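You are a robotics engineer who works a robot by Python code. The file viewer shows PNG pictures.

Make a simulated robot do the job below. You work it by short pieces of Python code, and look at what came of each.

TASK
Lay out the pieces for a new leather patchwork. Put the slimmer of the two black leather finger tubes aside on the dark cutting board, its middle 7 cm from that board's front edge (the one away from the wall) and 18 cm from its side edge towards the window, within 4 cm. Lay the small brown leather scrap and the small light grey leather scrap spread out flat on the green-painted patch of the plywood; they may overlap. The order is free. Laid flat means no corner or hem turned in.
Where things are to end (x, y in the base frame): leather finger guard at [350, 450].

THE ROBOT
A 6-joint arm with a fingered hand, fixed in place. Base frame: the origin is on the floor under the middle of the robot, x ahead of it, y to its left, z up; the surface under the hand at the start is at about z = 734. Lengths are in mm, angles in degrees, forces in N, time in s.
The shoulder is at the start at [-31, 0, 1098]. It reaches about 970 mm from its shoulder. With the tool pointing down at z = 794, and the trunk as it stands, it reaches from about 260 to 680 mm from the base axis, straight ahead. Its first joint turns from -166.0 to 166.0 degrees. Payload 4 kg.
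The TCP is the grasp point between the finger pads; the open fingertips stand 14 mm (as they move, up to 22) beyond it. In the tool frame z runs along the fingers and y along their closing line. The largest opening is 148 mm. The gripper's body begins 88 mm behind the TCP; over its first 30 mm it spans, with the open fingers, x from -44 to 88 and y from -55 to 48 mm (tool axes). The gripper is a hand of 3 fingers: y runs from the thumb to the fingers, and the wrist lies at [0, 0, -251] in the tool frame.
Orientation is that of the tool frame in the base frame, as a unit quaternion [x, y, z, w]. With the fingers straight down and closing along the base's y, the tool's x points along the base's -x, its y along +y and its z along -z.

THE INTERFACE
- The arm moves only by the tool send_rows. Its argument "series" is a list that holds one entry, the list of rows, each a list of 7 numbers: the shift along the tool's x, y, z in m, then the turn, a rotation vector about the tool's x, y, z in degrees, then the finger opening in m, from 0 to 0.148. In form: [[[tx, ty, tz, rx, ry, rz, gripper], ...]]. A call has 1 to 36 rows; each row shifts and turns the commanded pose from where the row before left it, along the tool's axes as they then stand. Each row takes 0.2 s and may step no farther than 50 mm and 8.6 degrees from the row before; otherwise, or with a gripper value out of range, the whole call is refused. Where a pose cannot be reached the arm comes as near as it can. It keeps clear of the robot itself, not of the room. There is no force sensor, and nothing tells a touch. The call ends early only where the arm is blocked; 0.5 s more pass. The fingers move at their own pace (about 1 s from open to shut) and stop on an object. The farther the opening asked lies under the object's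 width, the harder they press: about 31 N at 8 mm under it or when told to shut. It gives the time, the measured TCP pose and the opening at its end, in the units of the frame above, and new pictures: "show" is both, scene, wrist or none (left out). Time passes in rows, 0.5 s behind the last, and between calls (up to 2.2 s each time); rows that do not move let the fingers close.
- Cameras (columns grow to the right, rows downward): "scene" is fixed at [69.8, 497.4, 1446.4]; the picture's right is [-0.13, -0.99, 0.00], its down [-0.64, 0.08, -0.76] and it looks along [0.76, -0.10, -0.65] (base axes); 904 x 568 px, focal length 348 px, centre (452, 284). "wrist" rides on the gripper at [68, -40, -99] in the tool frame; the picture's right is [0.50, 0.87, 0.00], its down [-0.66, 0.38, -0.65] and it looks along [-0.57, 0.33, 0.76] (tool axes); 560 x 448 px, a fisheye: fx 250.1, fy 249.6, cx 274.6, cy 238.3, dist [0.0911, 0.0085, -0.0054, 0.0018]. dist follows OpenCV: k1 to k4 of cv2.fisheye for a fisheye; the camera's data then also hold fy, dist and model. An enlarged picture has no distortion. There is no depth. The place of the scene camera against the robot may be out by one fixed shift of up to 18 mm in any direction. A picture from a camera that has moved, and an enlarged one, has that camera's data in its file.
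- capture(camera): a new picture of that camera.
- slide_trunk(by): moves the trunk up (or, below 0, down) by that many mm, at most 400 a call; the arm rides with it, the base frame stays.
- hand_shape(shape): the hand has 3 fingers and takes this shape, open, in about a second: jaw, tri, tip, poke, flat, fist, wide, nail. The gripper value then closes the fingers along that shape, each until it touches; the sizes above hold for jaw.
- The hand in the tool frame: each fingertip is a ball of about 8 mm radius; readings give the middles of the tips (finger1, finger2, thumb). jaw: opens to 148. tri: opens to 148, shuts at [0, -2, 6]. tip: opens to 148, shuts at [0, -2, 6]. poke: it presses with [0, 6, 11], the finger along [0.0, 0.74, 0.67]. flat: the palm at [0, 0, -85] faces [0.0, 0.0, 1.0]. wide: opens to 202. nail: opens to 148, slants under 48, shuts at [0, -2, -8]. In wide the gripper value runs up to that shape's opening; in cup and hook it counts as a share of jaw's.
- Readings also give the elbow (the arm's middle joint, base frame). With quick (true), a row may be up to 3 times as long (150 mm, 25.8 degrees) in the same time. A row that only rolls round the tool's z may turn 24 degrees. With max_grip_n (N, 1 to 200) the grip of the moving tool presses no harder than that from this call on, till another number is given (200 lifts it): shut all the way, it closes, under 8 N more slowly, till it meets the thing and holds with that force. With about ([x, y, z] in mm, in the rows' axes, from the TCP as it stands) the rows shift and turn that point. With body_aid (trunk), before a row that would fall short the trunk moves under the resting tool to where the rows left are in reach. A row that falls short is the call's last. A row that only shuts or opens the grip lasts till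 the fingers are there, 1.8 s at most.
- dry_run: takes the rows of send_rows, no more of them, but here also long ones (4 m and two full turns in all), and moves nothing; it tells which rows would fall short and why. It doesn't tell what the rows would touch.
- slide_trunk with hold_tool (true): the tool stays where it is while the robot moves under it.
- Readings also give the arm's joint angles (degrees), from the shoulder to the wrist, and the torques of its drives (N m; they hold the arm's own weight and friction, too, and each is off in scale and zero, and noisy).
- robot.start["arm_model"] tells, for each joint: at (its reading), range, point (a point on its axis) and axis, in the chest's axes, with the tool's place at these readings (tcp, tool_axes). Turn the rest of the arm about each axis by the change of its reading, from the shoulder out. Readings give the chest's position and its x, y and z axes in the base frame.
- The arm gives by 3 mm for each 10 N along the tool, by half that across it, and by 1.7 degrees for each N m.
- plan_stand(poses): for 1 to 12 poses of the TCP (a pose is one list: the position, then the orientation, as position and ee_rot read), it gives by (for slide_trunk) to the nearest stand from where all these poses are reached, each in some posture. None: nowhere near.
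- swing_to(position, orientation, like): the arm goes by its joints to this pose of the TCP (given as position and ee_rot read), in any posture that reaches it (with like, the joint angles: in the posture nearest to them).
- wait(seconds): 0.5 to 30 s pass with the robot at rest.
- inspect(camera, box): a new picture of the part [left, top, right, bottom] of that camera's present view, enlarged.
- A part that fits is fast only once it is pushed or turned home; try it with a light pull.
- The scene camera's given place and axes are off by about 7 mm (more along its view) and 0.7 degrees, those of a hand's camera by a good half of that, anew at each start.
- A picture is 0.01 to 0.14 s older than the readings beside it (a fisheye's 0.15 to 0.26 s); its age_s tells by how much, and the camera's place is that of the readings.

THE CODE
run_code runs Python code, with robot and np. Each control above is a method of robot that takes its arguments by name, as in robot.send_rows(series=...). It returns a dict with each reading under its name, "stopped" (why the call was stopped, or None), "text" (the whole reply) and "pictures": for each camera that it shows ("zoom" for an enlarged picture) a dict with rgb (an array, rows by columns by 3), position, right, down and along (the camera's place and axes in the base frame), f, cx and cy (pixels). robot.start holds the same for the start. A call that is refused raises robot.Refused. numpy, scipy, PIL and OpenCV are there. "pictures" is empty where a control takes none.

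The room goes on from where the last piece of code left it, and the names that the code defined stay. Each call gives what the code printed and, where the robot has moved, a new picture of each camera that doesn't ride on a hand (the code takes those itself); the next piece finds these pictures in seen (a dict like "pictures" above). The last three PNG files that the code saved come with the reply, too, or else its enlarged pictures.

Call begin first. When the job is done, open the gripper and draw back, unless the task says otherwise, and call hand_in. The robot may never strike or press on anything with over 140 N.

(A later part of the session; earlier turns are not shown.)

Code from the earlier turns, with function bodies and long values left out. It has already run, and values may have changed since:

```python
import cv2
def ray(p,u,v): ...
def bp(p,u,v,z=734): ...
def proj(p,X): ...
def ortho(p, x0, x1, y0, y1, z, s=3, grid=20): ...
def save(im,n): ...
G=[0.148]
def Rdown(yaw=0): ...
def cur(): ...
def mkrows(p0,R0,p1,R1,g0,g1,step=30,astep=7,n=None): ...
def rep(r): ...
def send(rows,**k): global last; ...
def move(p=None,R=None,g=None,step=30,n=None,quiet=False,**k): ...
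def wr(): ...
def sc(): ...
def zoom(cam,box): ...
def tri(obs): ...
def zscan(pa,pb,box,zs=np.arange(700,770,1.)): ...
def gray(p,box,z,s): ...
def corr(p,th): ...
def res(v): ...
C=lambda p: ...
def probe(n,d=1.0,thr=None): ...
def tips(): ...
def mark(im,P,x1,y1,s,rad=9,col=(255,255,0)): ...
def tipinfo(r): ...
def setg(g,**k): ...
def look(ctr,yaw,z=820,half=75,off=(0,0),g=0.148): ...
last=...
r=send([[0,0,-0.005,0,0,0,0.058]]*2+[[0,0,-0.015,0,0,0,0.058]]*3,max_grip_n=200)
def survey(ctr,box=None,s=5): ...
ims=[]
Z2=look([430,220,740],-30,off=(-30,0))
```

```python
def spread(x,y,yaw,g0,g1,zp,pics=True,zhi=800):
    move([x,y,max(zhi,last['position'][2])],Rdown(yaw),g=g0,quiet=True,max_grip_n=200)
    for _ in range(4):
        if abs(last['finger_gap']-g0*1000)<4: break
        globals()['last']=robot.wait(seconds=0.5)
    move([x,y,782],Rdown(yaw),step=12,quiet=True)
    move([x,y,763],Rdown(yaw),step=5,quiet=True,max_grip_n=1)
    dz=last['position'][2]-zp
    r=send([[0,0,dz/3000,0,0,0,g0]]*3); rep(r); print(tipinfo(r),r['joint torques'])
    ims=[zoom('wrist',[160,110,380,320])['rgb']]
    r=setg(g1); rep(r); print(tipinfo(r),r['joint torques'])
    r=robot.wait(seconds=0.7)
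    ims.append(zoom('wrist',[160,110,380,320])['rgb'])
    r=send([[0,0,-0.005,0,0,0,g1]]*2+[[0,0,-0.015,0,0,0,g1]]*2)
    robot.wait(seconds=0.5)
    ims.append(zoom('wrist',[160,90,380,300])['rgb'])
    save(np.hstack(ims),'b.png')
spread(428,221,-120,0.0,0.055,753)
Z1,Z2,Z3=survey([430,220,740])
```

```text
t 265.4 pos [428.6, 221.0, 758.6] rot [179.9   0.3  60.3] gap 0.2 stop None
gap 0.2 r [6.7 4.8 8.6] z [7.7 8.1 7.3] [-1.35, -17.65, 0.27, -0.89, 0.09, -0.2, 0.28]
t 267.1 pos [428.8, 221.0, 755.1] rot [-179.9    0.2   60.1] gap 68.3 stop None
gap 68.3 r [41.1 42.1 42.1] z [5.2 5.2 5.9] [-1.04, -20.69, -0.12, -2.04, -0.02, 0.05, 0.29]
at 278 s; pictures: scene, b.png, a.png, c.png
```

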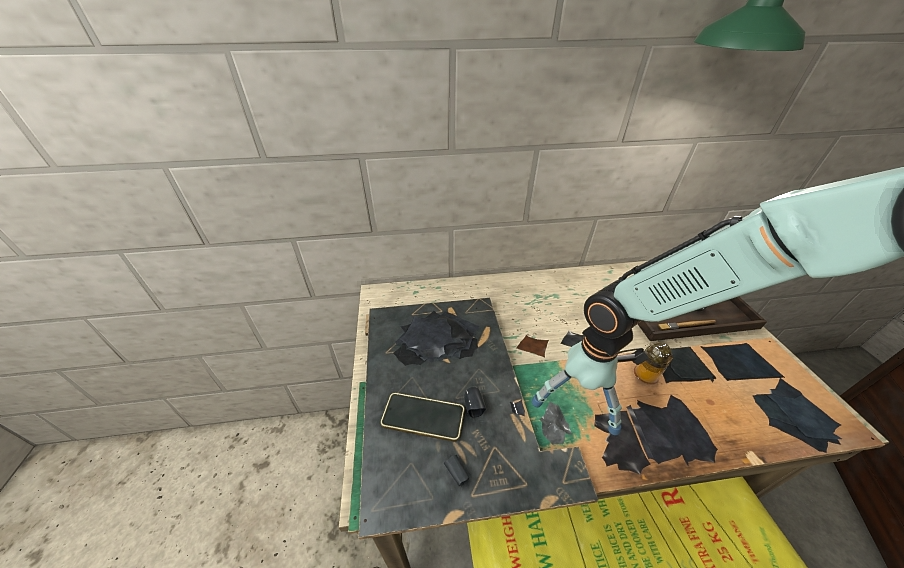

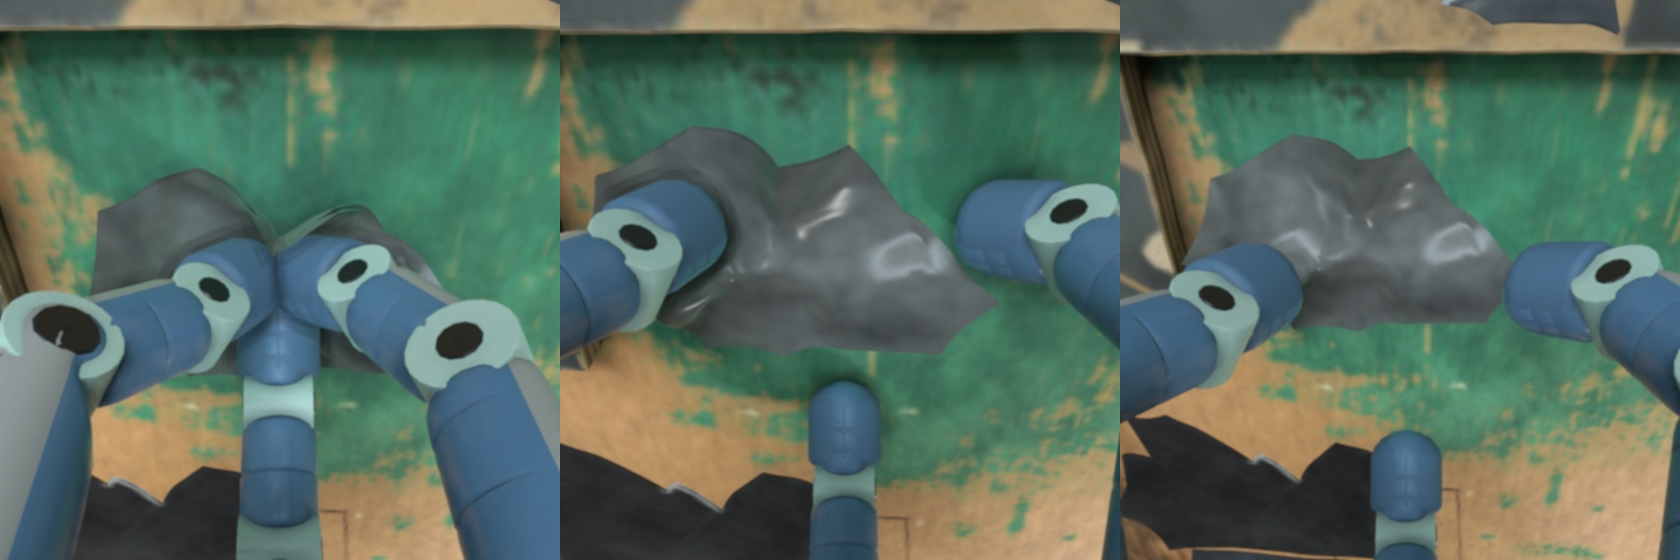

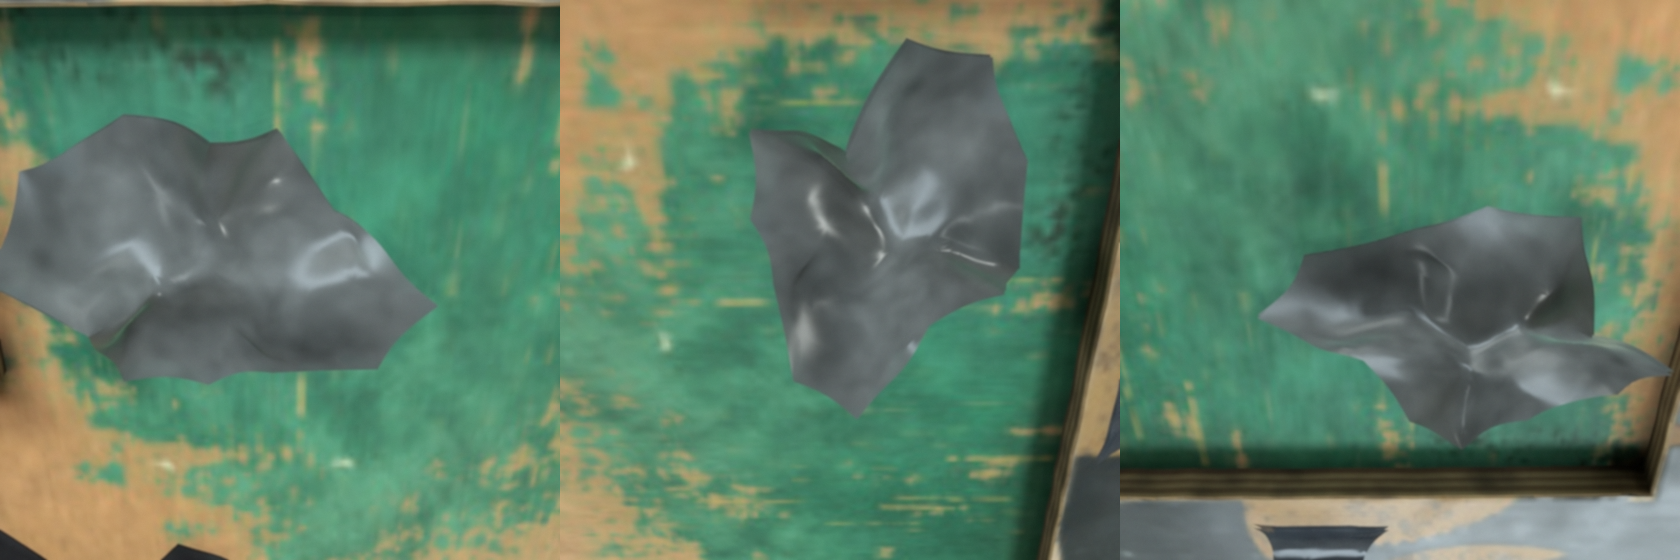

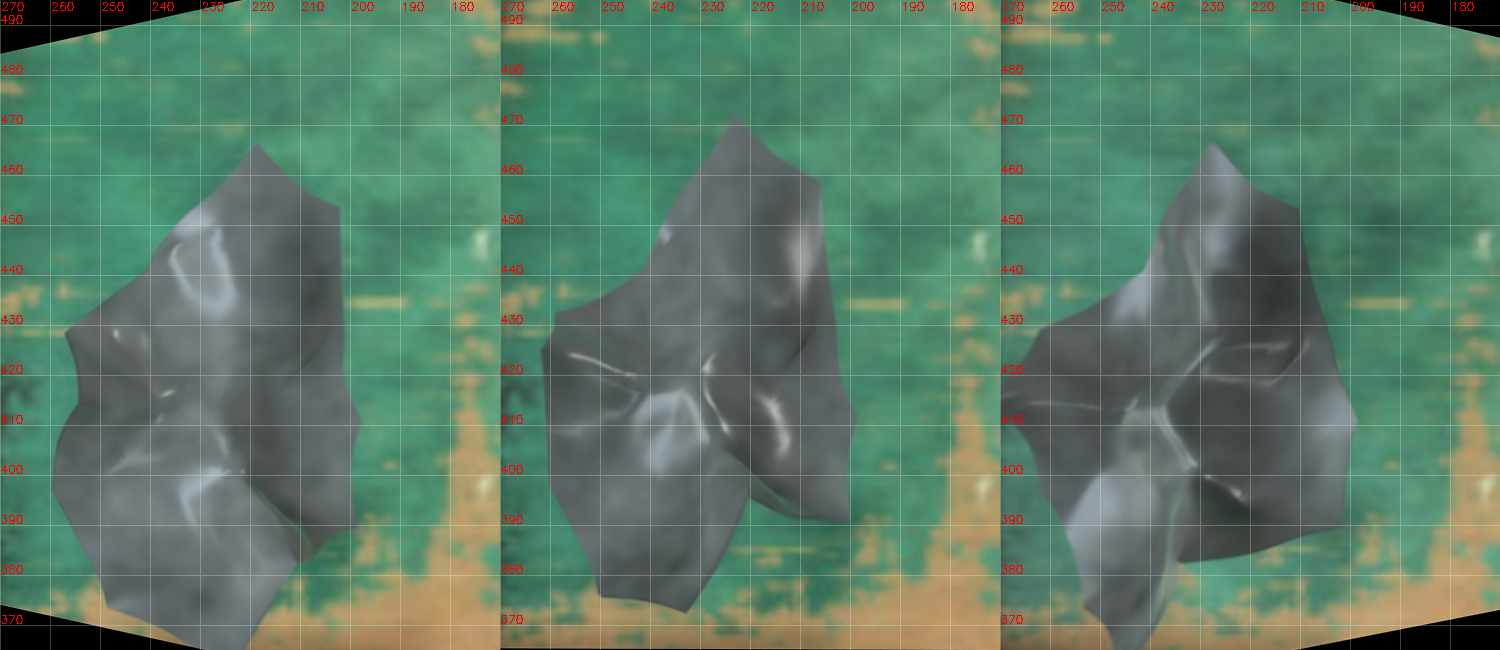

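```python
def drag(x,y,x2,y2,yaw,g0=0.0,zp=756,step=8):
    move([x,y,max(800,last['position'][2])],Rdown(yaw),g=g0,quiet=True,max_grip_n=200)
    for _ in range(4):
        if abs(last['finger_gap']-g0*1000)<4: break
        globals()['last']=robot.wait(seconds=0.5)
    move([x,y,782],Rdown(yaw),step=12,quiet=True)
    move([x,y,764],Rdown(yaw),step=5,quiet=True,max_grip_n=1)
    dz=last['position'][2]-zp
    r=send([[0,0,dz/3000,0,0,0,g0]]*3); rep(r); print(tipinfo(r),r['joint torques'])
    dv=Rdown(yaw).inv().apply([x2-x,y2-y,0]); n=int(np.ceil(np.linalg.norm(dv)/step))
    r=send([[dv[0]/n/1000,dv[1]/n/1000,0,0,0,0,g0]]*n); rep(r); print(tipinfo(r),r['joint torques'])
    r=send([[0,0,-0.005,0,0,0,g0]]*2+[[0,0,-0.015,0,0,0,g0]]*2)
drag(440,222,480,217,-30)
Z1,Z2,Z3=survey([455,225,740])
```

```text
t 287.9 pos [439.0, 224.2, 759.1] rot [179.9   0.1 149.9] gap 0.1 stop None
gap 0.1 r [7.1 5.8 6.5] z [9.  9.1 8.1] [-1.83, -19.81, 1.25, -0.49, -0.1, -0.02, 0.32]
t 289.5 pos [479.3, 220.2, 757.7] rot [179.9  -0.  149.9] gap 0.1 stop None
gap 0.1 r [7.1 5.8 6.5] z [9.  9.1 8.1] [-1.04, -21.38, 0.54, -2.7, -0.23, -0.39, 0.27]
at 302 s; pictures: scene, a.png, c.png
```

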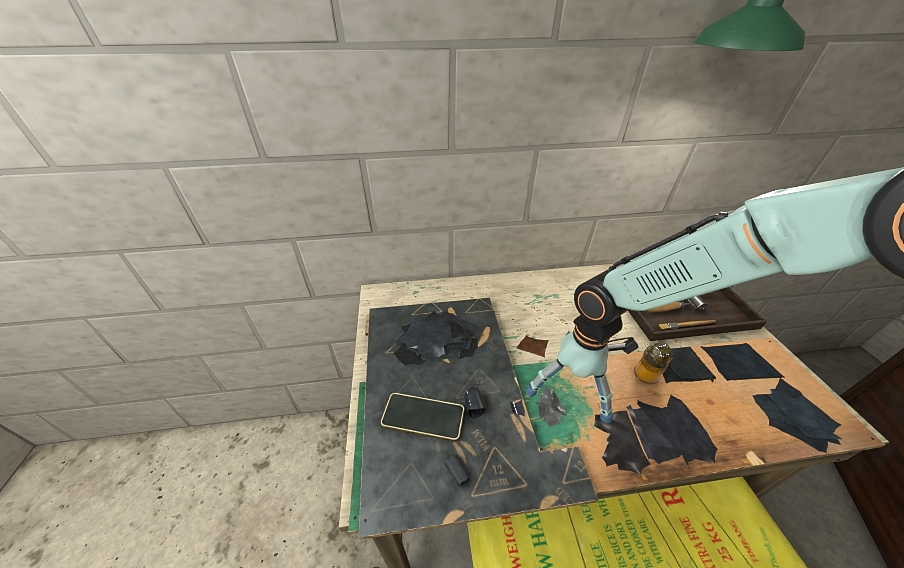

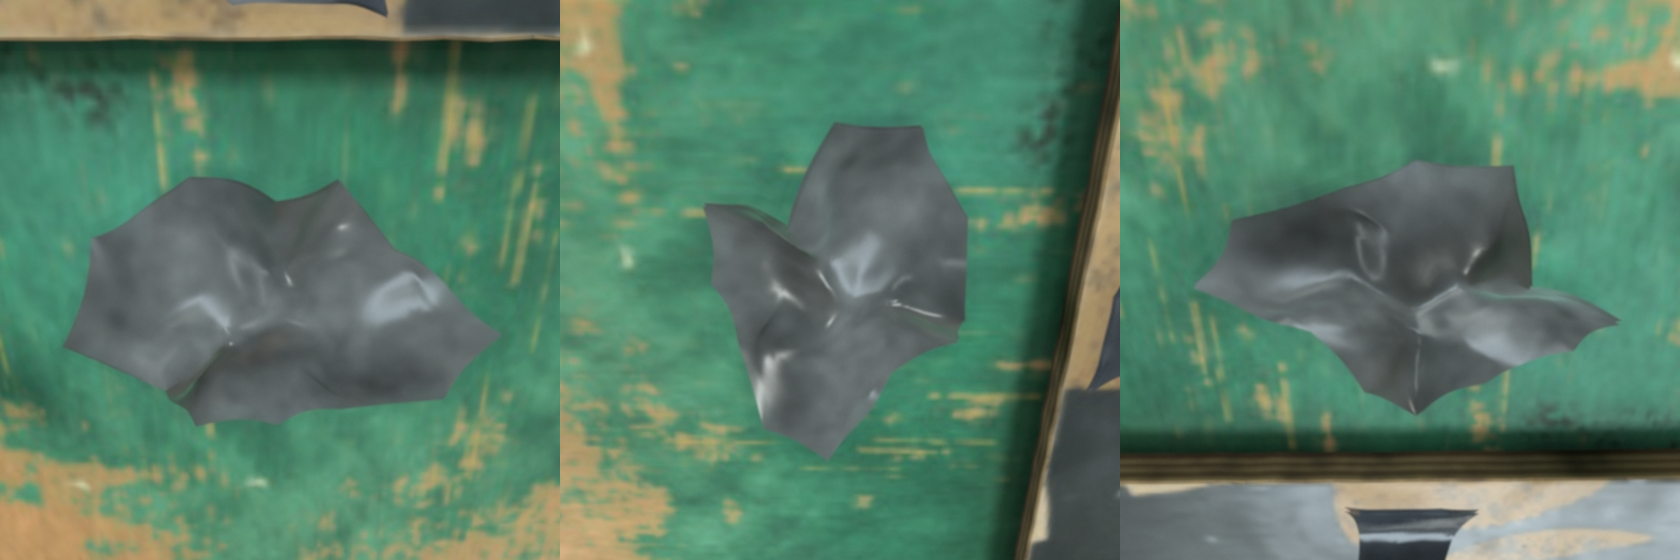

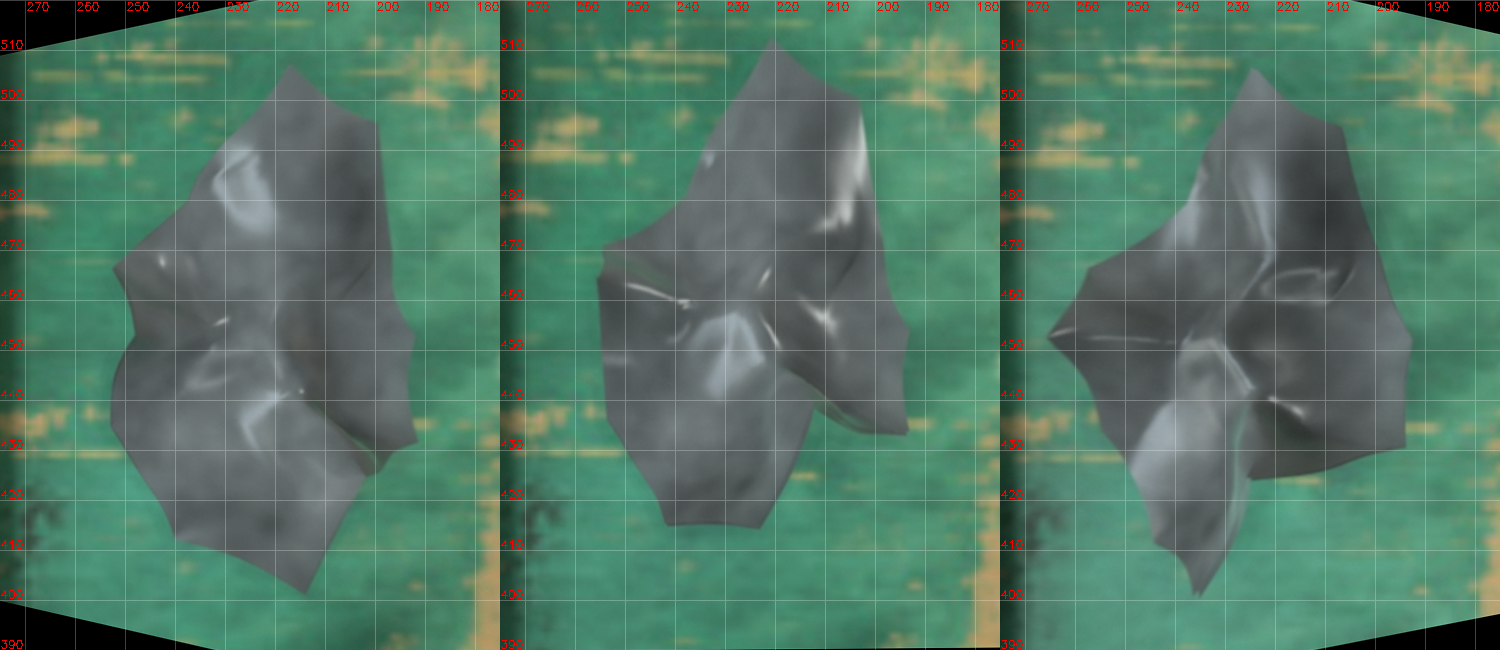

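```python
def hover(x,y,yaw,g0,z=785):
    global last
    move([x,y,max(800,last['position'][2])],Rdown(yaw),g=g0,quiet=True,max_grip_n=200)
    for _ in range(5):
        if abs(last['finger_gap']-g0*1000)<3: break
        last=robot.wait(seconds=0.5)
    move([x,y,z],Rdown(yaw),step=12,quiet=True)
def down(dz,g=None,n=None,**k):
    g=G[0] if g is None else g; n=n or max(1,int(np.ceil(abs(dz)/3)))
    r=send([[0,0,dz/n/1000,0,0,0,g]]*n,**k); print(r['position'],tipinfo(r),np.array(r['joint torques'])[[1,3]]); return r
def wz(box=(160,110,380,320)):
    robot.wait(seconds=0.5); return zoom('wrist',box)['rgb']
hover(426,216,-120,0.008)
ims=[]
move([426,216,772],Rdown(-120),step=4,max_grip_n=1); ims.append(wz())
down(6); ims.append(wz())
down(5); ims.append(wz())
save(np.hstack(ims),'a.png'); save(zoom('scene',[520,380,600,450])['rgb'],'b.png')
```

```text
t 309.1 pos [425.3, 215.3, 774.3] rot [-179.6   -0.1   60.4] gap 8.8 stop None
[426.3, 215.2, 766.2] gap 8.8 r [12.9 12.  11.6] z [5.7 6.1 6. ] [-22.1   -2.71]
[426.0, 215.7, 760.7] gap 8.8 r [11.4 12.  11.6] z [6.4 6.1 6. ] [-22.5   -2.66]
at 312 s; pictures: scene, a.png, b.png
```

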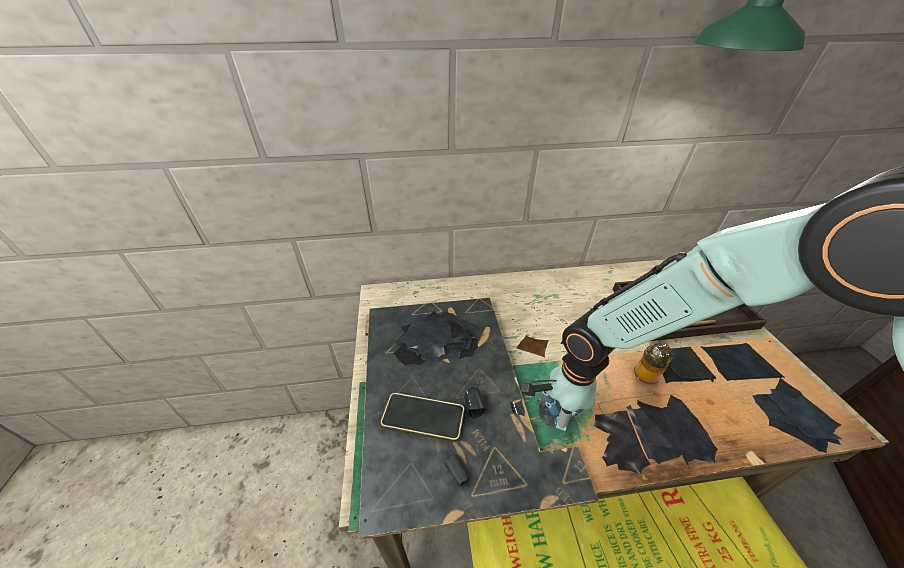

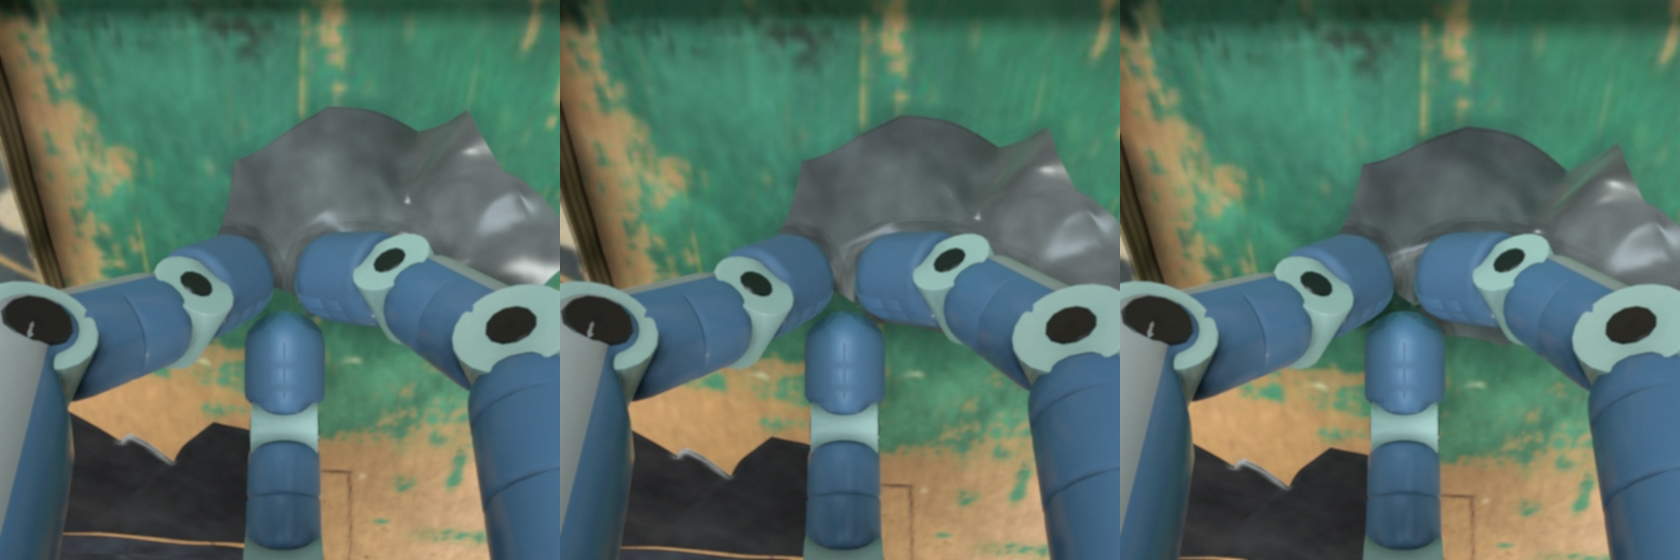

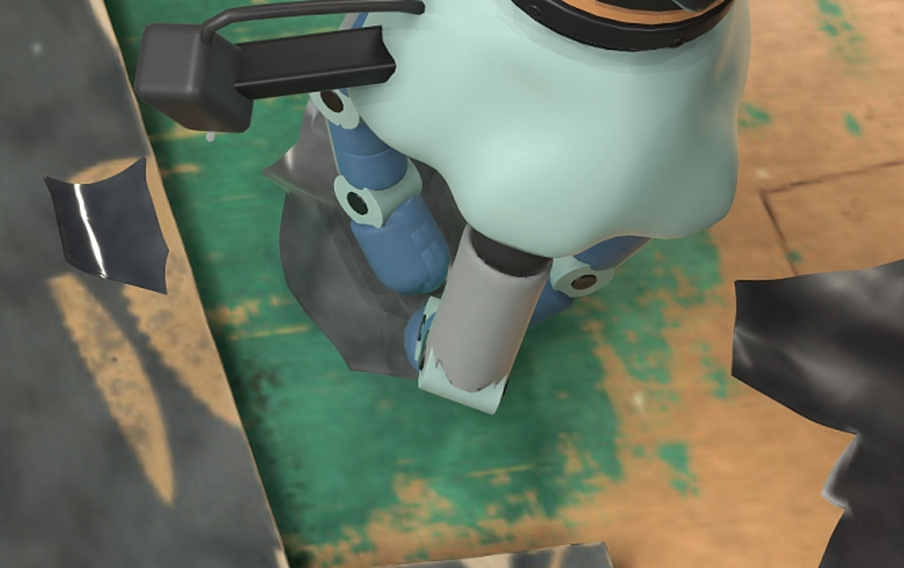

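```python
down(7); a=wz(); robot.wait(seconds=2); down(-12,n=3); down(-30,n=2)
Z1,Z2,Z3=survey([455,225,740]); save(a,'b.png')
```

```text
[423.8, 215.0, 754.5] gap 8.2 r [11.4 12.  11.6] z [6.4 6.1 6. ] [-21.22  -2.2 ]
[424.8, 216.5, 766.7] gap 8.4 r [12.2 12.  11.6] z [6.  6.1 6. ] [-21.4   -2.74]
[425.8, 216.7, 795.7] gap 8.4 r [11.9 12.  11.6] z [5.8 6.1 6. ] [-22.21  -2.73]
at 326 s; pictures: scene, a.png, c.png, b.png
```

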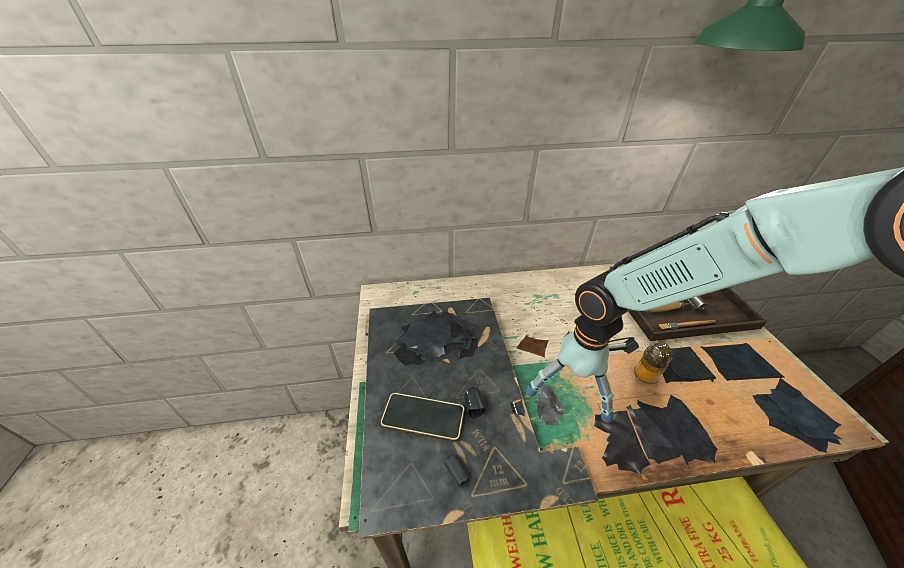

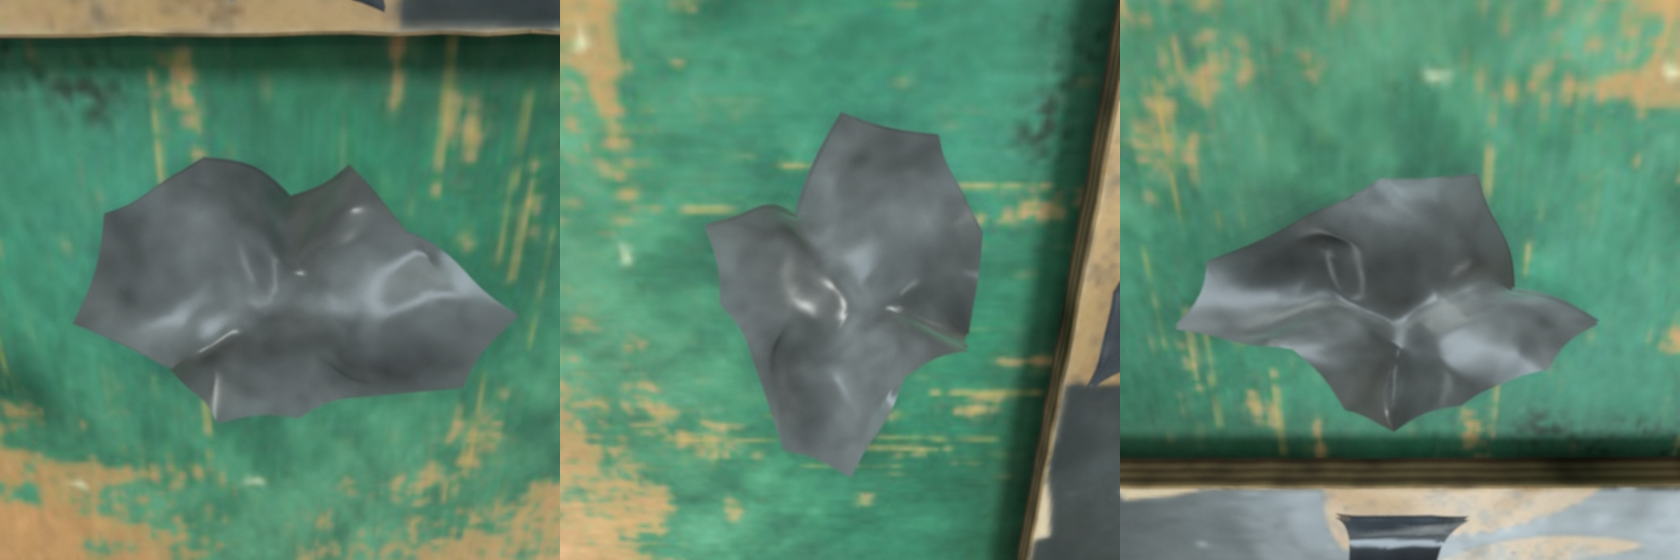

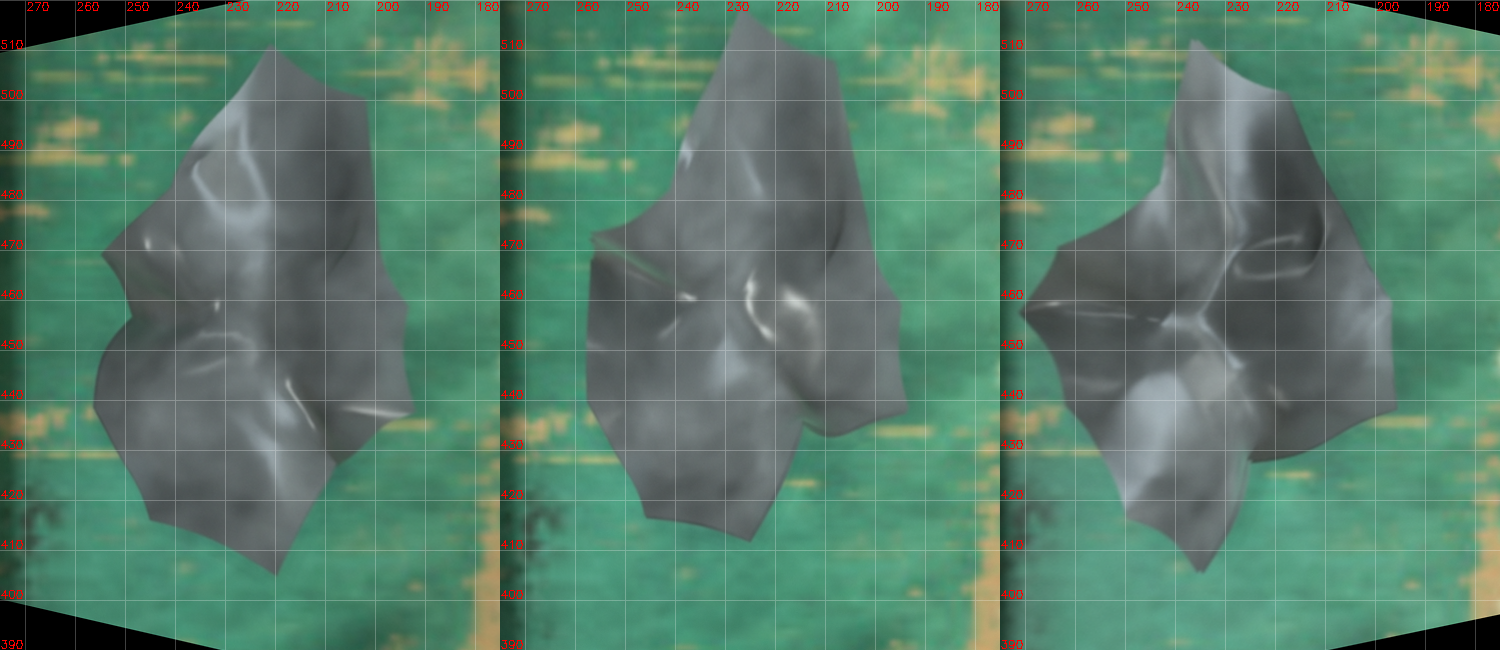

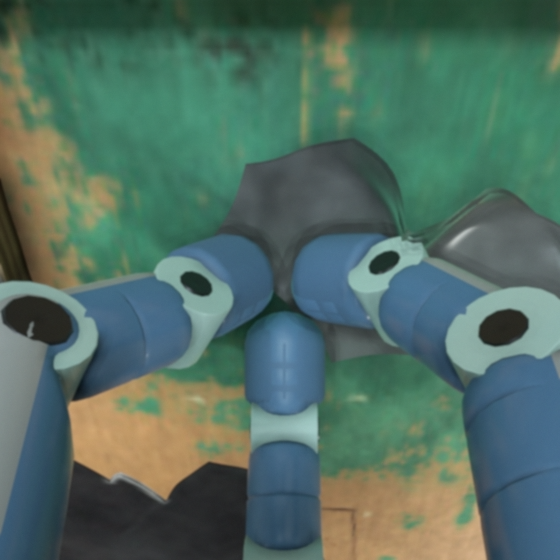

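```python
hover(456,228,-60,0.028)
ims=[]
move([456,228,772],Rdown(-60),step=4,max_grip_n=1); ims.append(wz())
down(9); ims.append(wz())
down(last['position'][2]-754); ims.append(wz())
robot.wait(seconds=5)
save(np.hstack(ims),'b.png')
down(-12,n=4); down(-30,n=2)
Z1,Z2,Z3=survey([455,225,740])
```

```text
t 332.1 pos [457.1, 226.7, 770.5] rot [180.    0.  120.1] gap 27.8 stop None
[456.2, 227.4, 763.4] gap 27.6 r [21.4 21.8 21.6] z [5.8 6.2 5.8] [-21.92  -2.48]
[456.7, 226.8, 756.1] gap 28.2 r [21.4 21.8 21.6] z [5.8 6.2 5.8] [-18.67  -1.45]
[457.6, 228.5, 764.4] gap 28.3 r [21.6 21.7 21.6] z [6.  7.  5.8] [-22.39  -3.03]
[454.8, 227.3, 794.9] gap 28.2 r [21.6 21.7 21.6] z [6.  7.  5.8] [-21.95  -3.26]
at 352 s; pictures: scene, b.png, a.png, c.png
```

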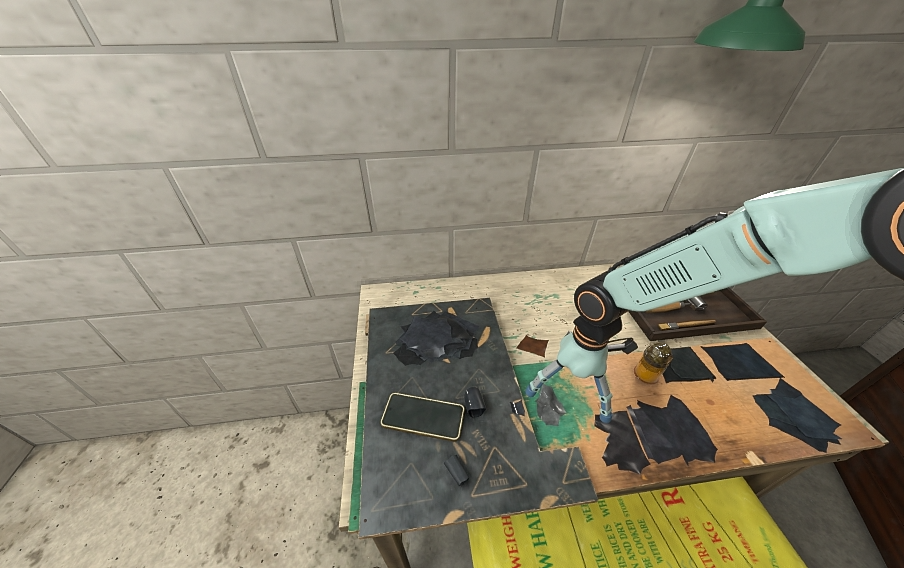

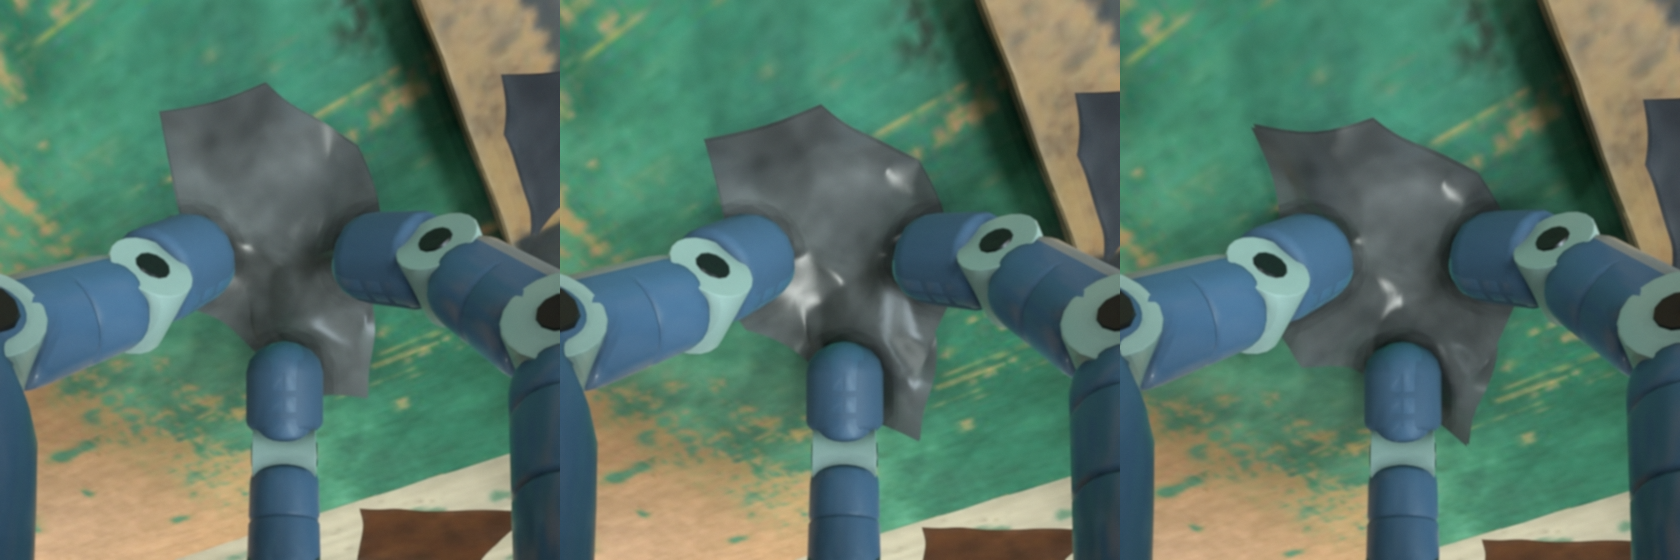

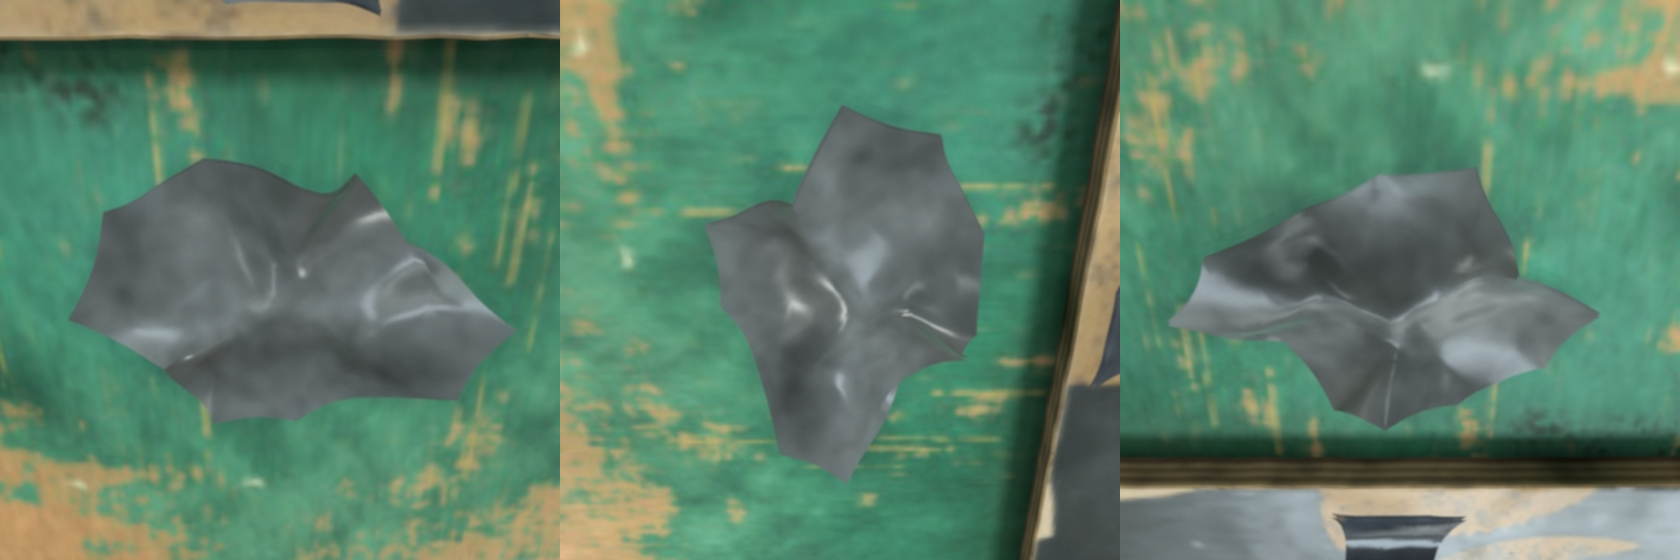

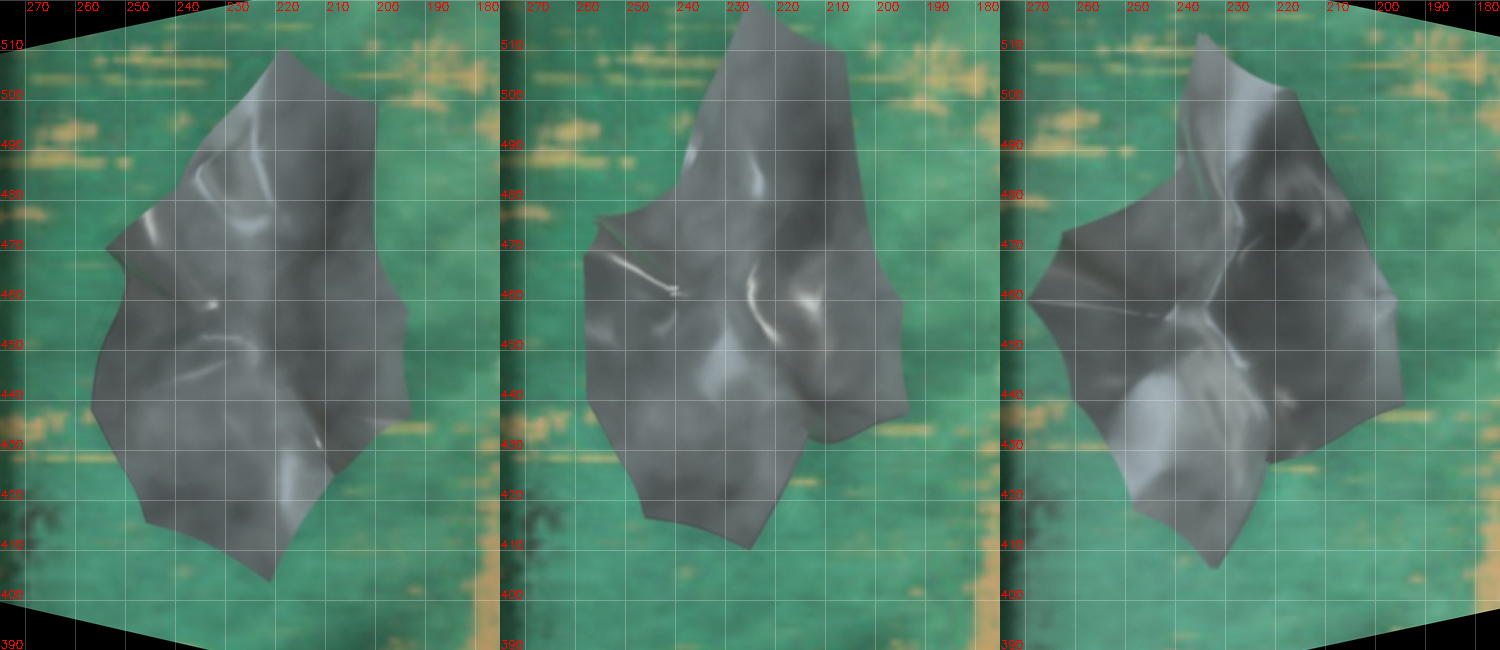

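```python
box=[200,95,350,245]
u,v=proj(C(wr()),[455,225,740])[0]; box=[u-75,v-75,u+75,v+75]
a=zoom('wrist',box)['rgb']
robot.wait(seconds=30); last=robot.wait(seconds=30)
b=zoom('wrist',box)['rgb']
save(np.hstack([a,b,np.clip(np.abs(a.astype(int)-b)*4,0,255).astype(np.uint8)]),'a.png')
```

```text
at 413 s; pictures: scene, a.png
```

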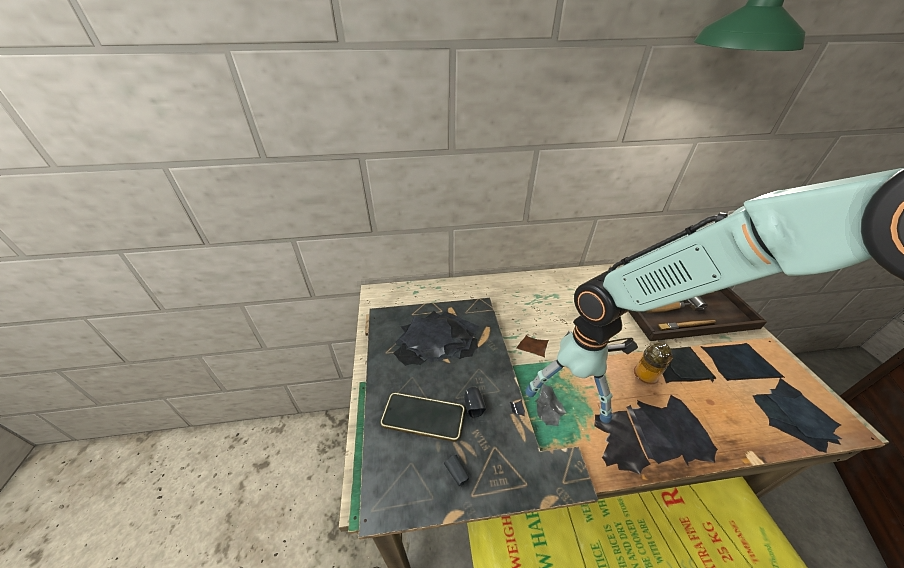

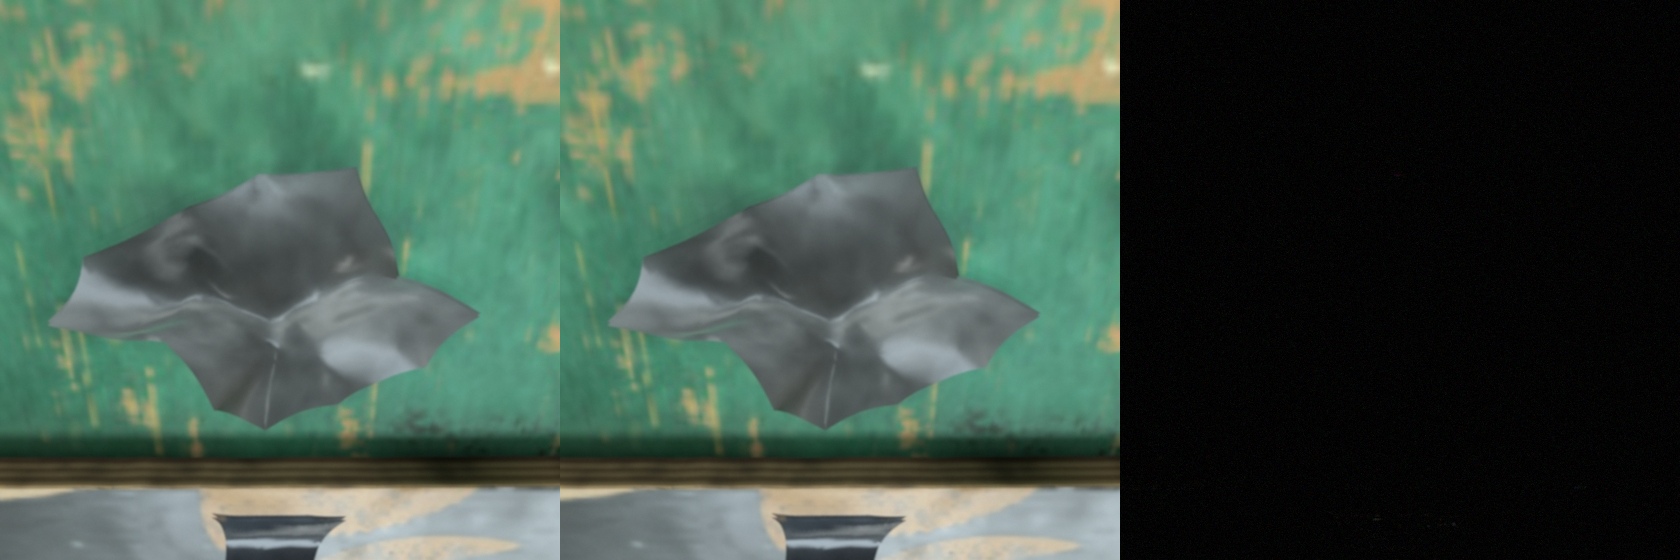

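```python
hover(456,228,-60,0.033)
ims=[]
move([456,228,770],Rdown(-60),step=4,max_grip_n=1)
down(8); down(last['position'][2]-754.3); ims.append(wz())
r=setg(0.024,max_grip_n=10); print(tipinfo(r)); ims.append(wz()); print(tipinfo(robot.wait(seconds=.5)))
r=setg(0.016); print(tipinfo(r)); ims.append(wz()); print(tipinfo(robot.wait(seconds=.5)))
save(np.hstack(ims),'b.png')
save(zoom('scene',[515,375,595,445])['rgb'],'a.png')
```

```text
t 418.9 pos [456.1, 225.9, 769.5] rot [179.8   0.  120. ] gap 32.6 stop None
[457.1, 227.0, 762.4] gap 32.6 r [24.7 23.6 24.2] z [5.7 5.5 5.8] [-22.41  -2.51]
[456.4, 225.5, 755.1] gap 33.4 r [24.7 23.6 24.2] z [5.7 5.5 5.8] [-19.97  -2.35]
gap 24.4 r [ 9.9 11.1 13.5] z [2.2 1.1 2.9]
gap 20.6 r [14.8 14.7 15.3] z [5.  5.  5.8]
gap 17.0 r [10.   8.5 10.8] z [3.2 1.3 2.9]
gap 13.1 r [12.3 12.2 12.1] z [5.2 4.3 4.5]
at 425 s; pictures: scene, b.png, a.png
```

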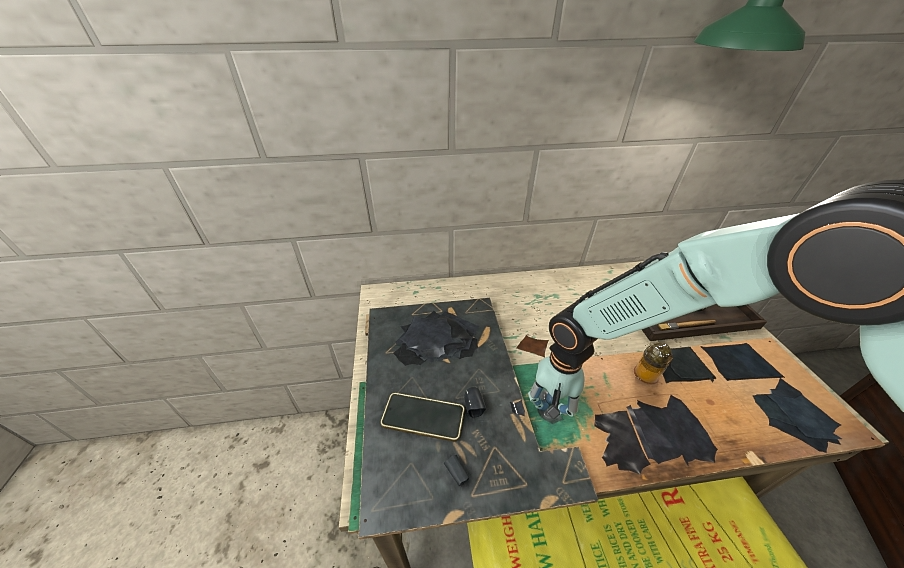

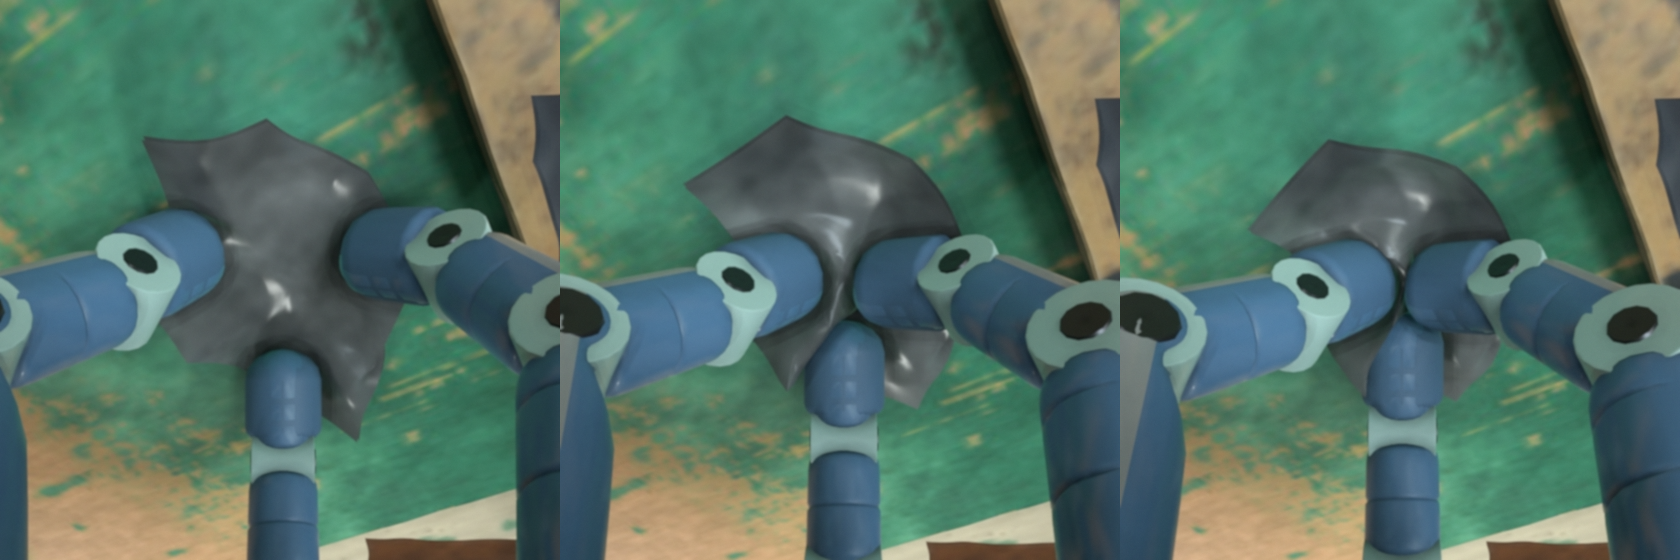

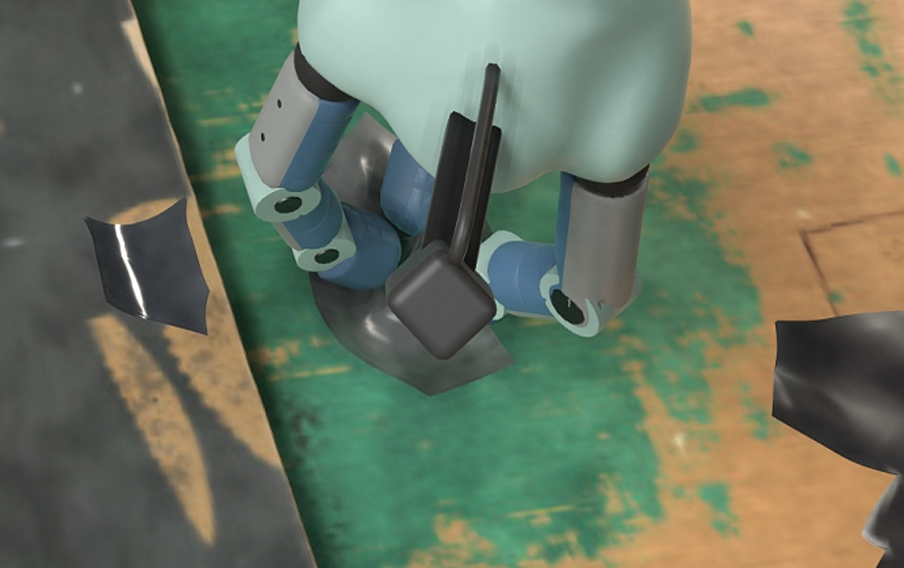

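```python
r=setg(0.036,max_grip_n=1); print(tipinfo(r)); a=wz(); print(tipinfo(robot.wait(seconds=.5)))
down(-12,n=4); down(-30,n=2)
save(a,'b.png')
Z1,Z2,Z3=survey([455,225,740])
```

```text
gap 40.3 r [27.6 26.1 28.1] z [5.7 4.9 4.7]
gap 40.3 r [27.1 26.1 28.1] z [5.1 4.9 4.7]
[456.6, 225.5, 765.7] gap 39.9 r [25.2 26.1 28.1] z [5.3 4.9 4.7] [-22.31  -2.89]
[457.0, 226.4, 796.5] gap 39.9 r [25.2 26.1 28.1] z [5.3 4.9 4.7] [-22.42  -3.79]
at 439 s; pictures: scene, b.png, a.png, c.png
```

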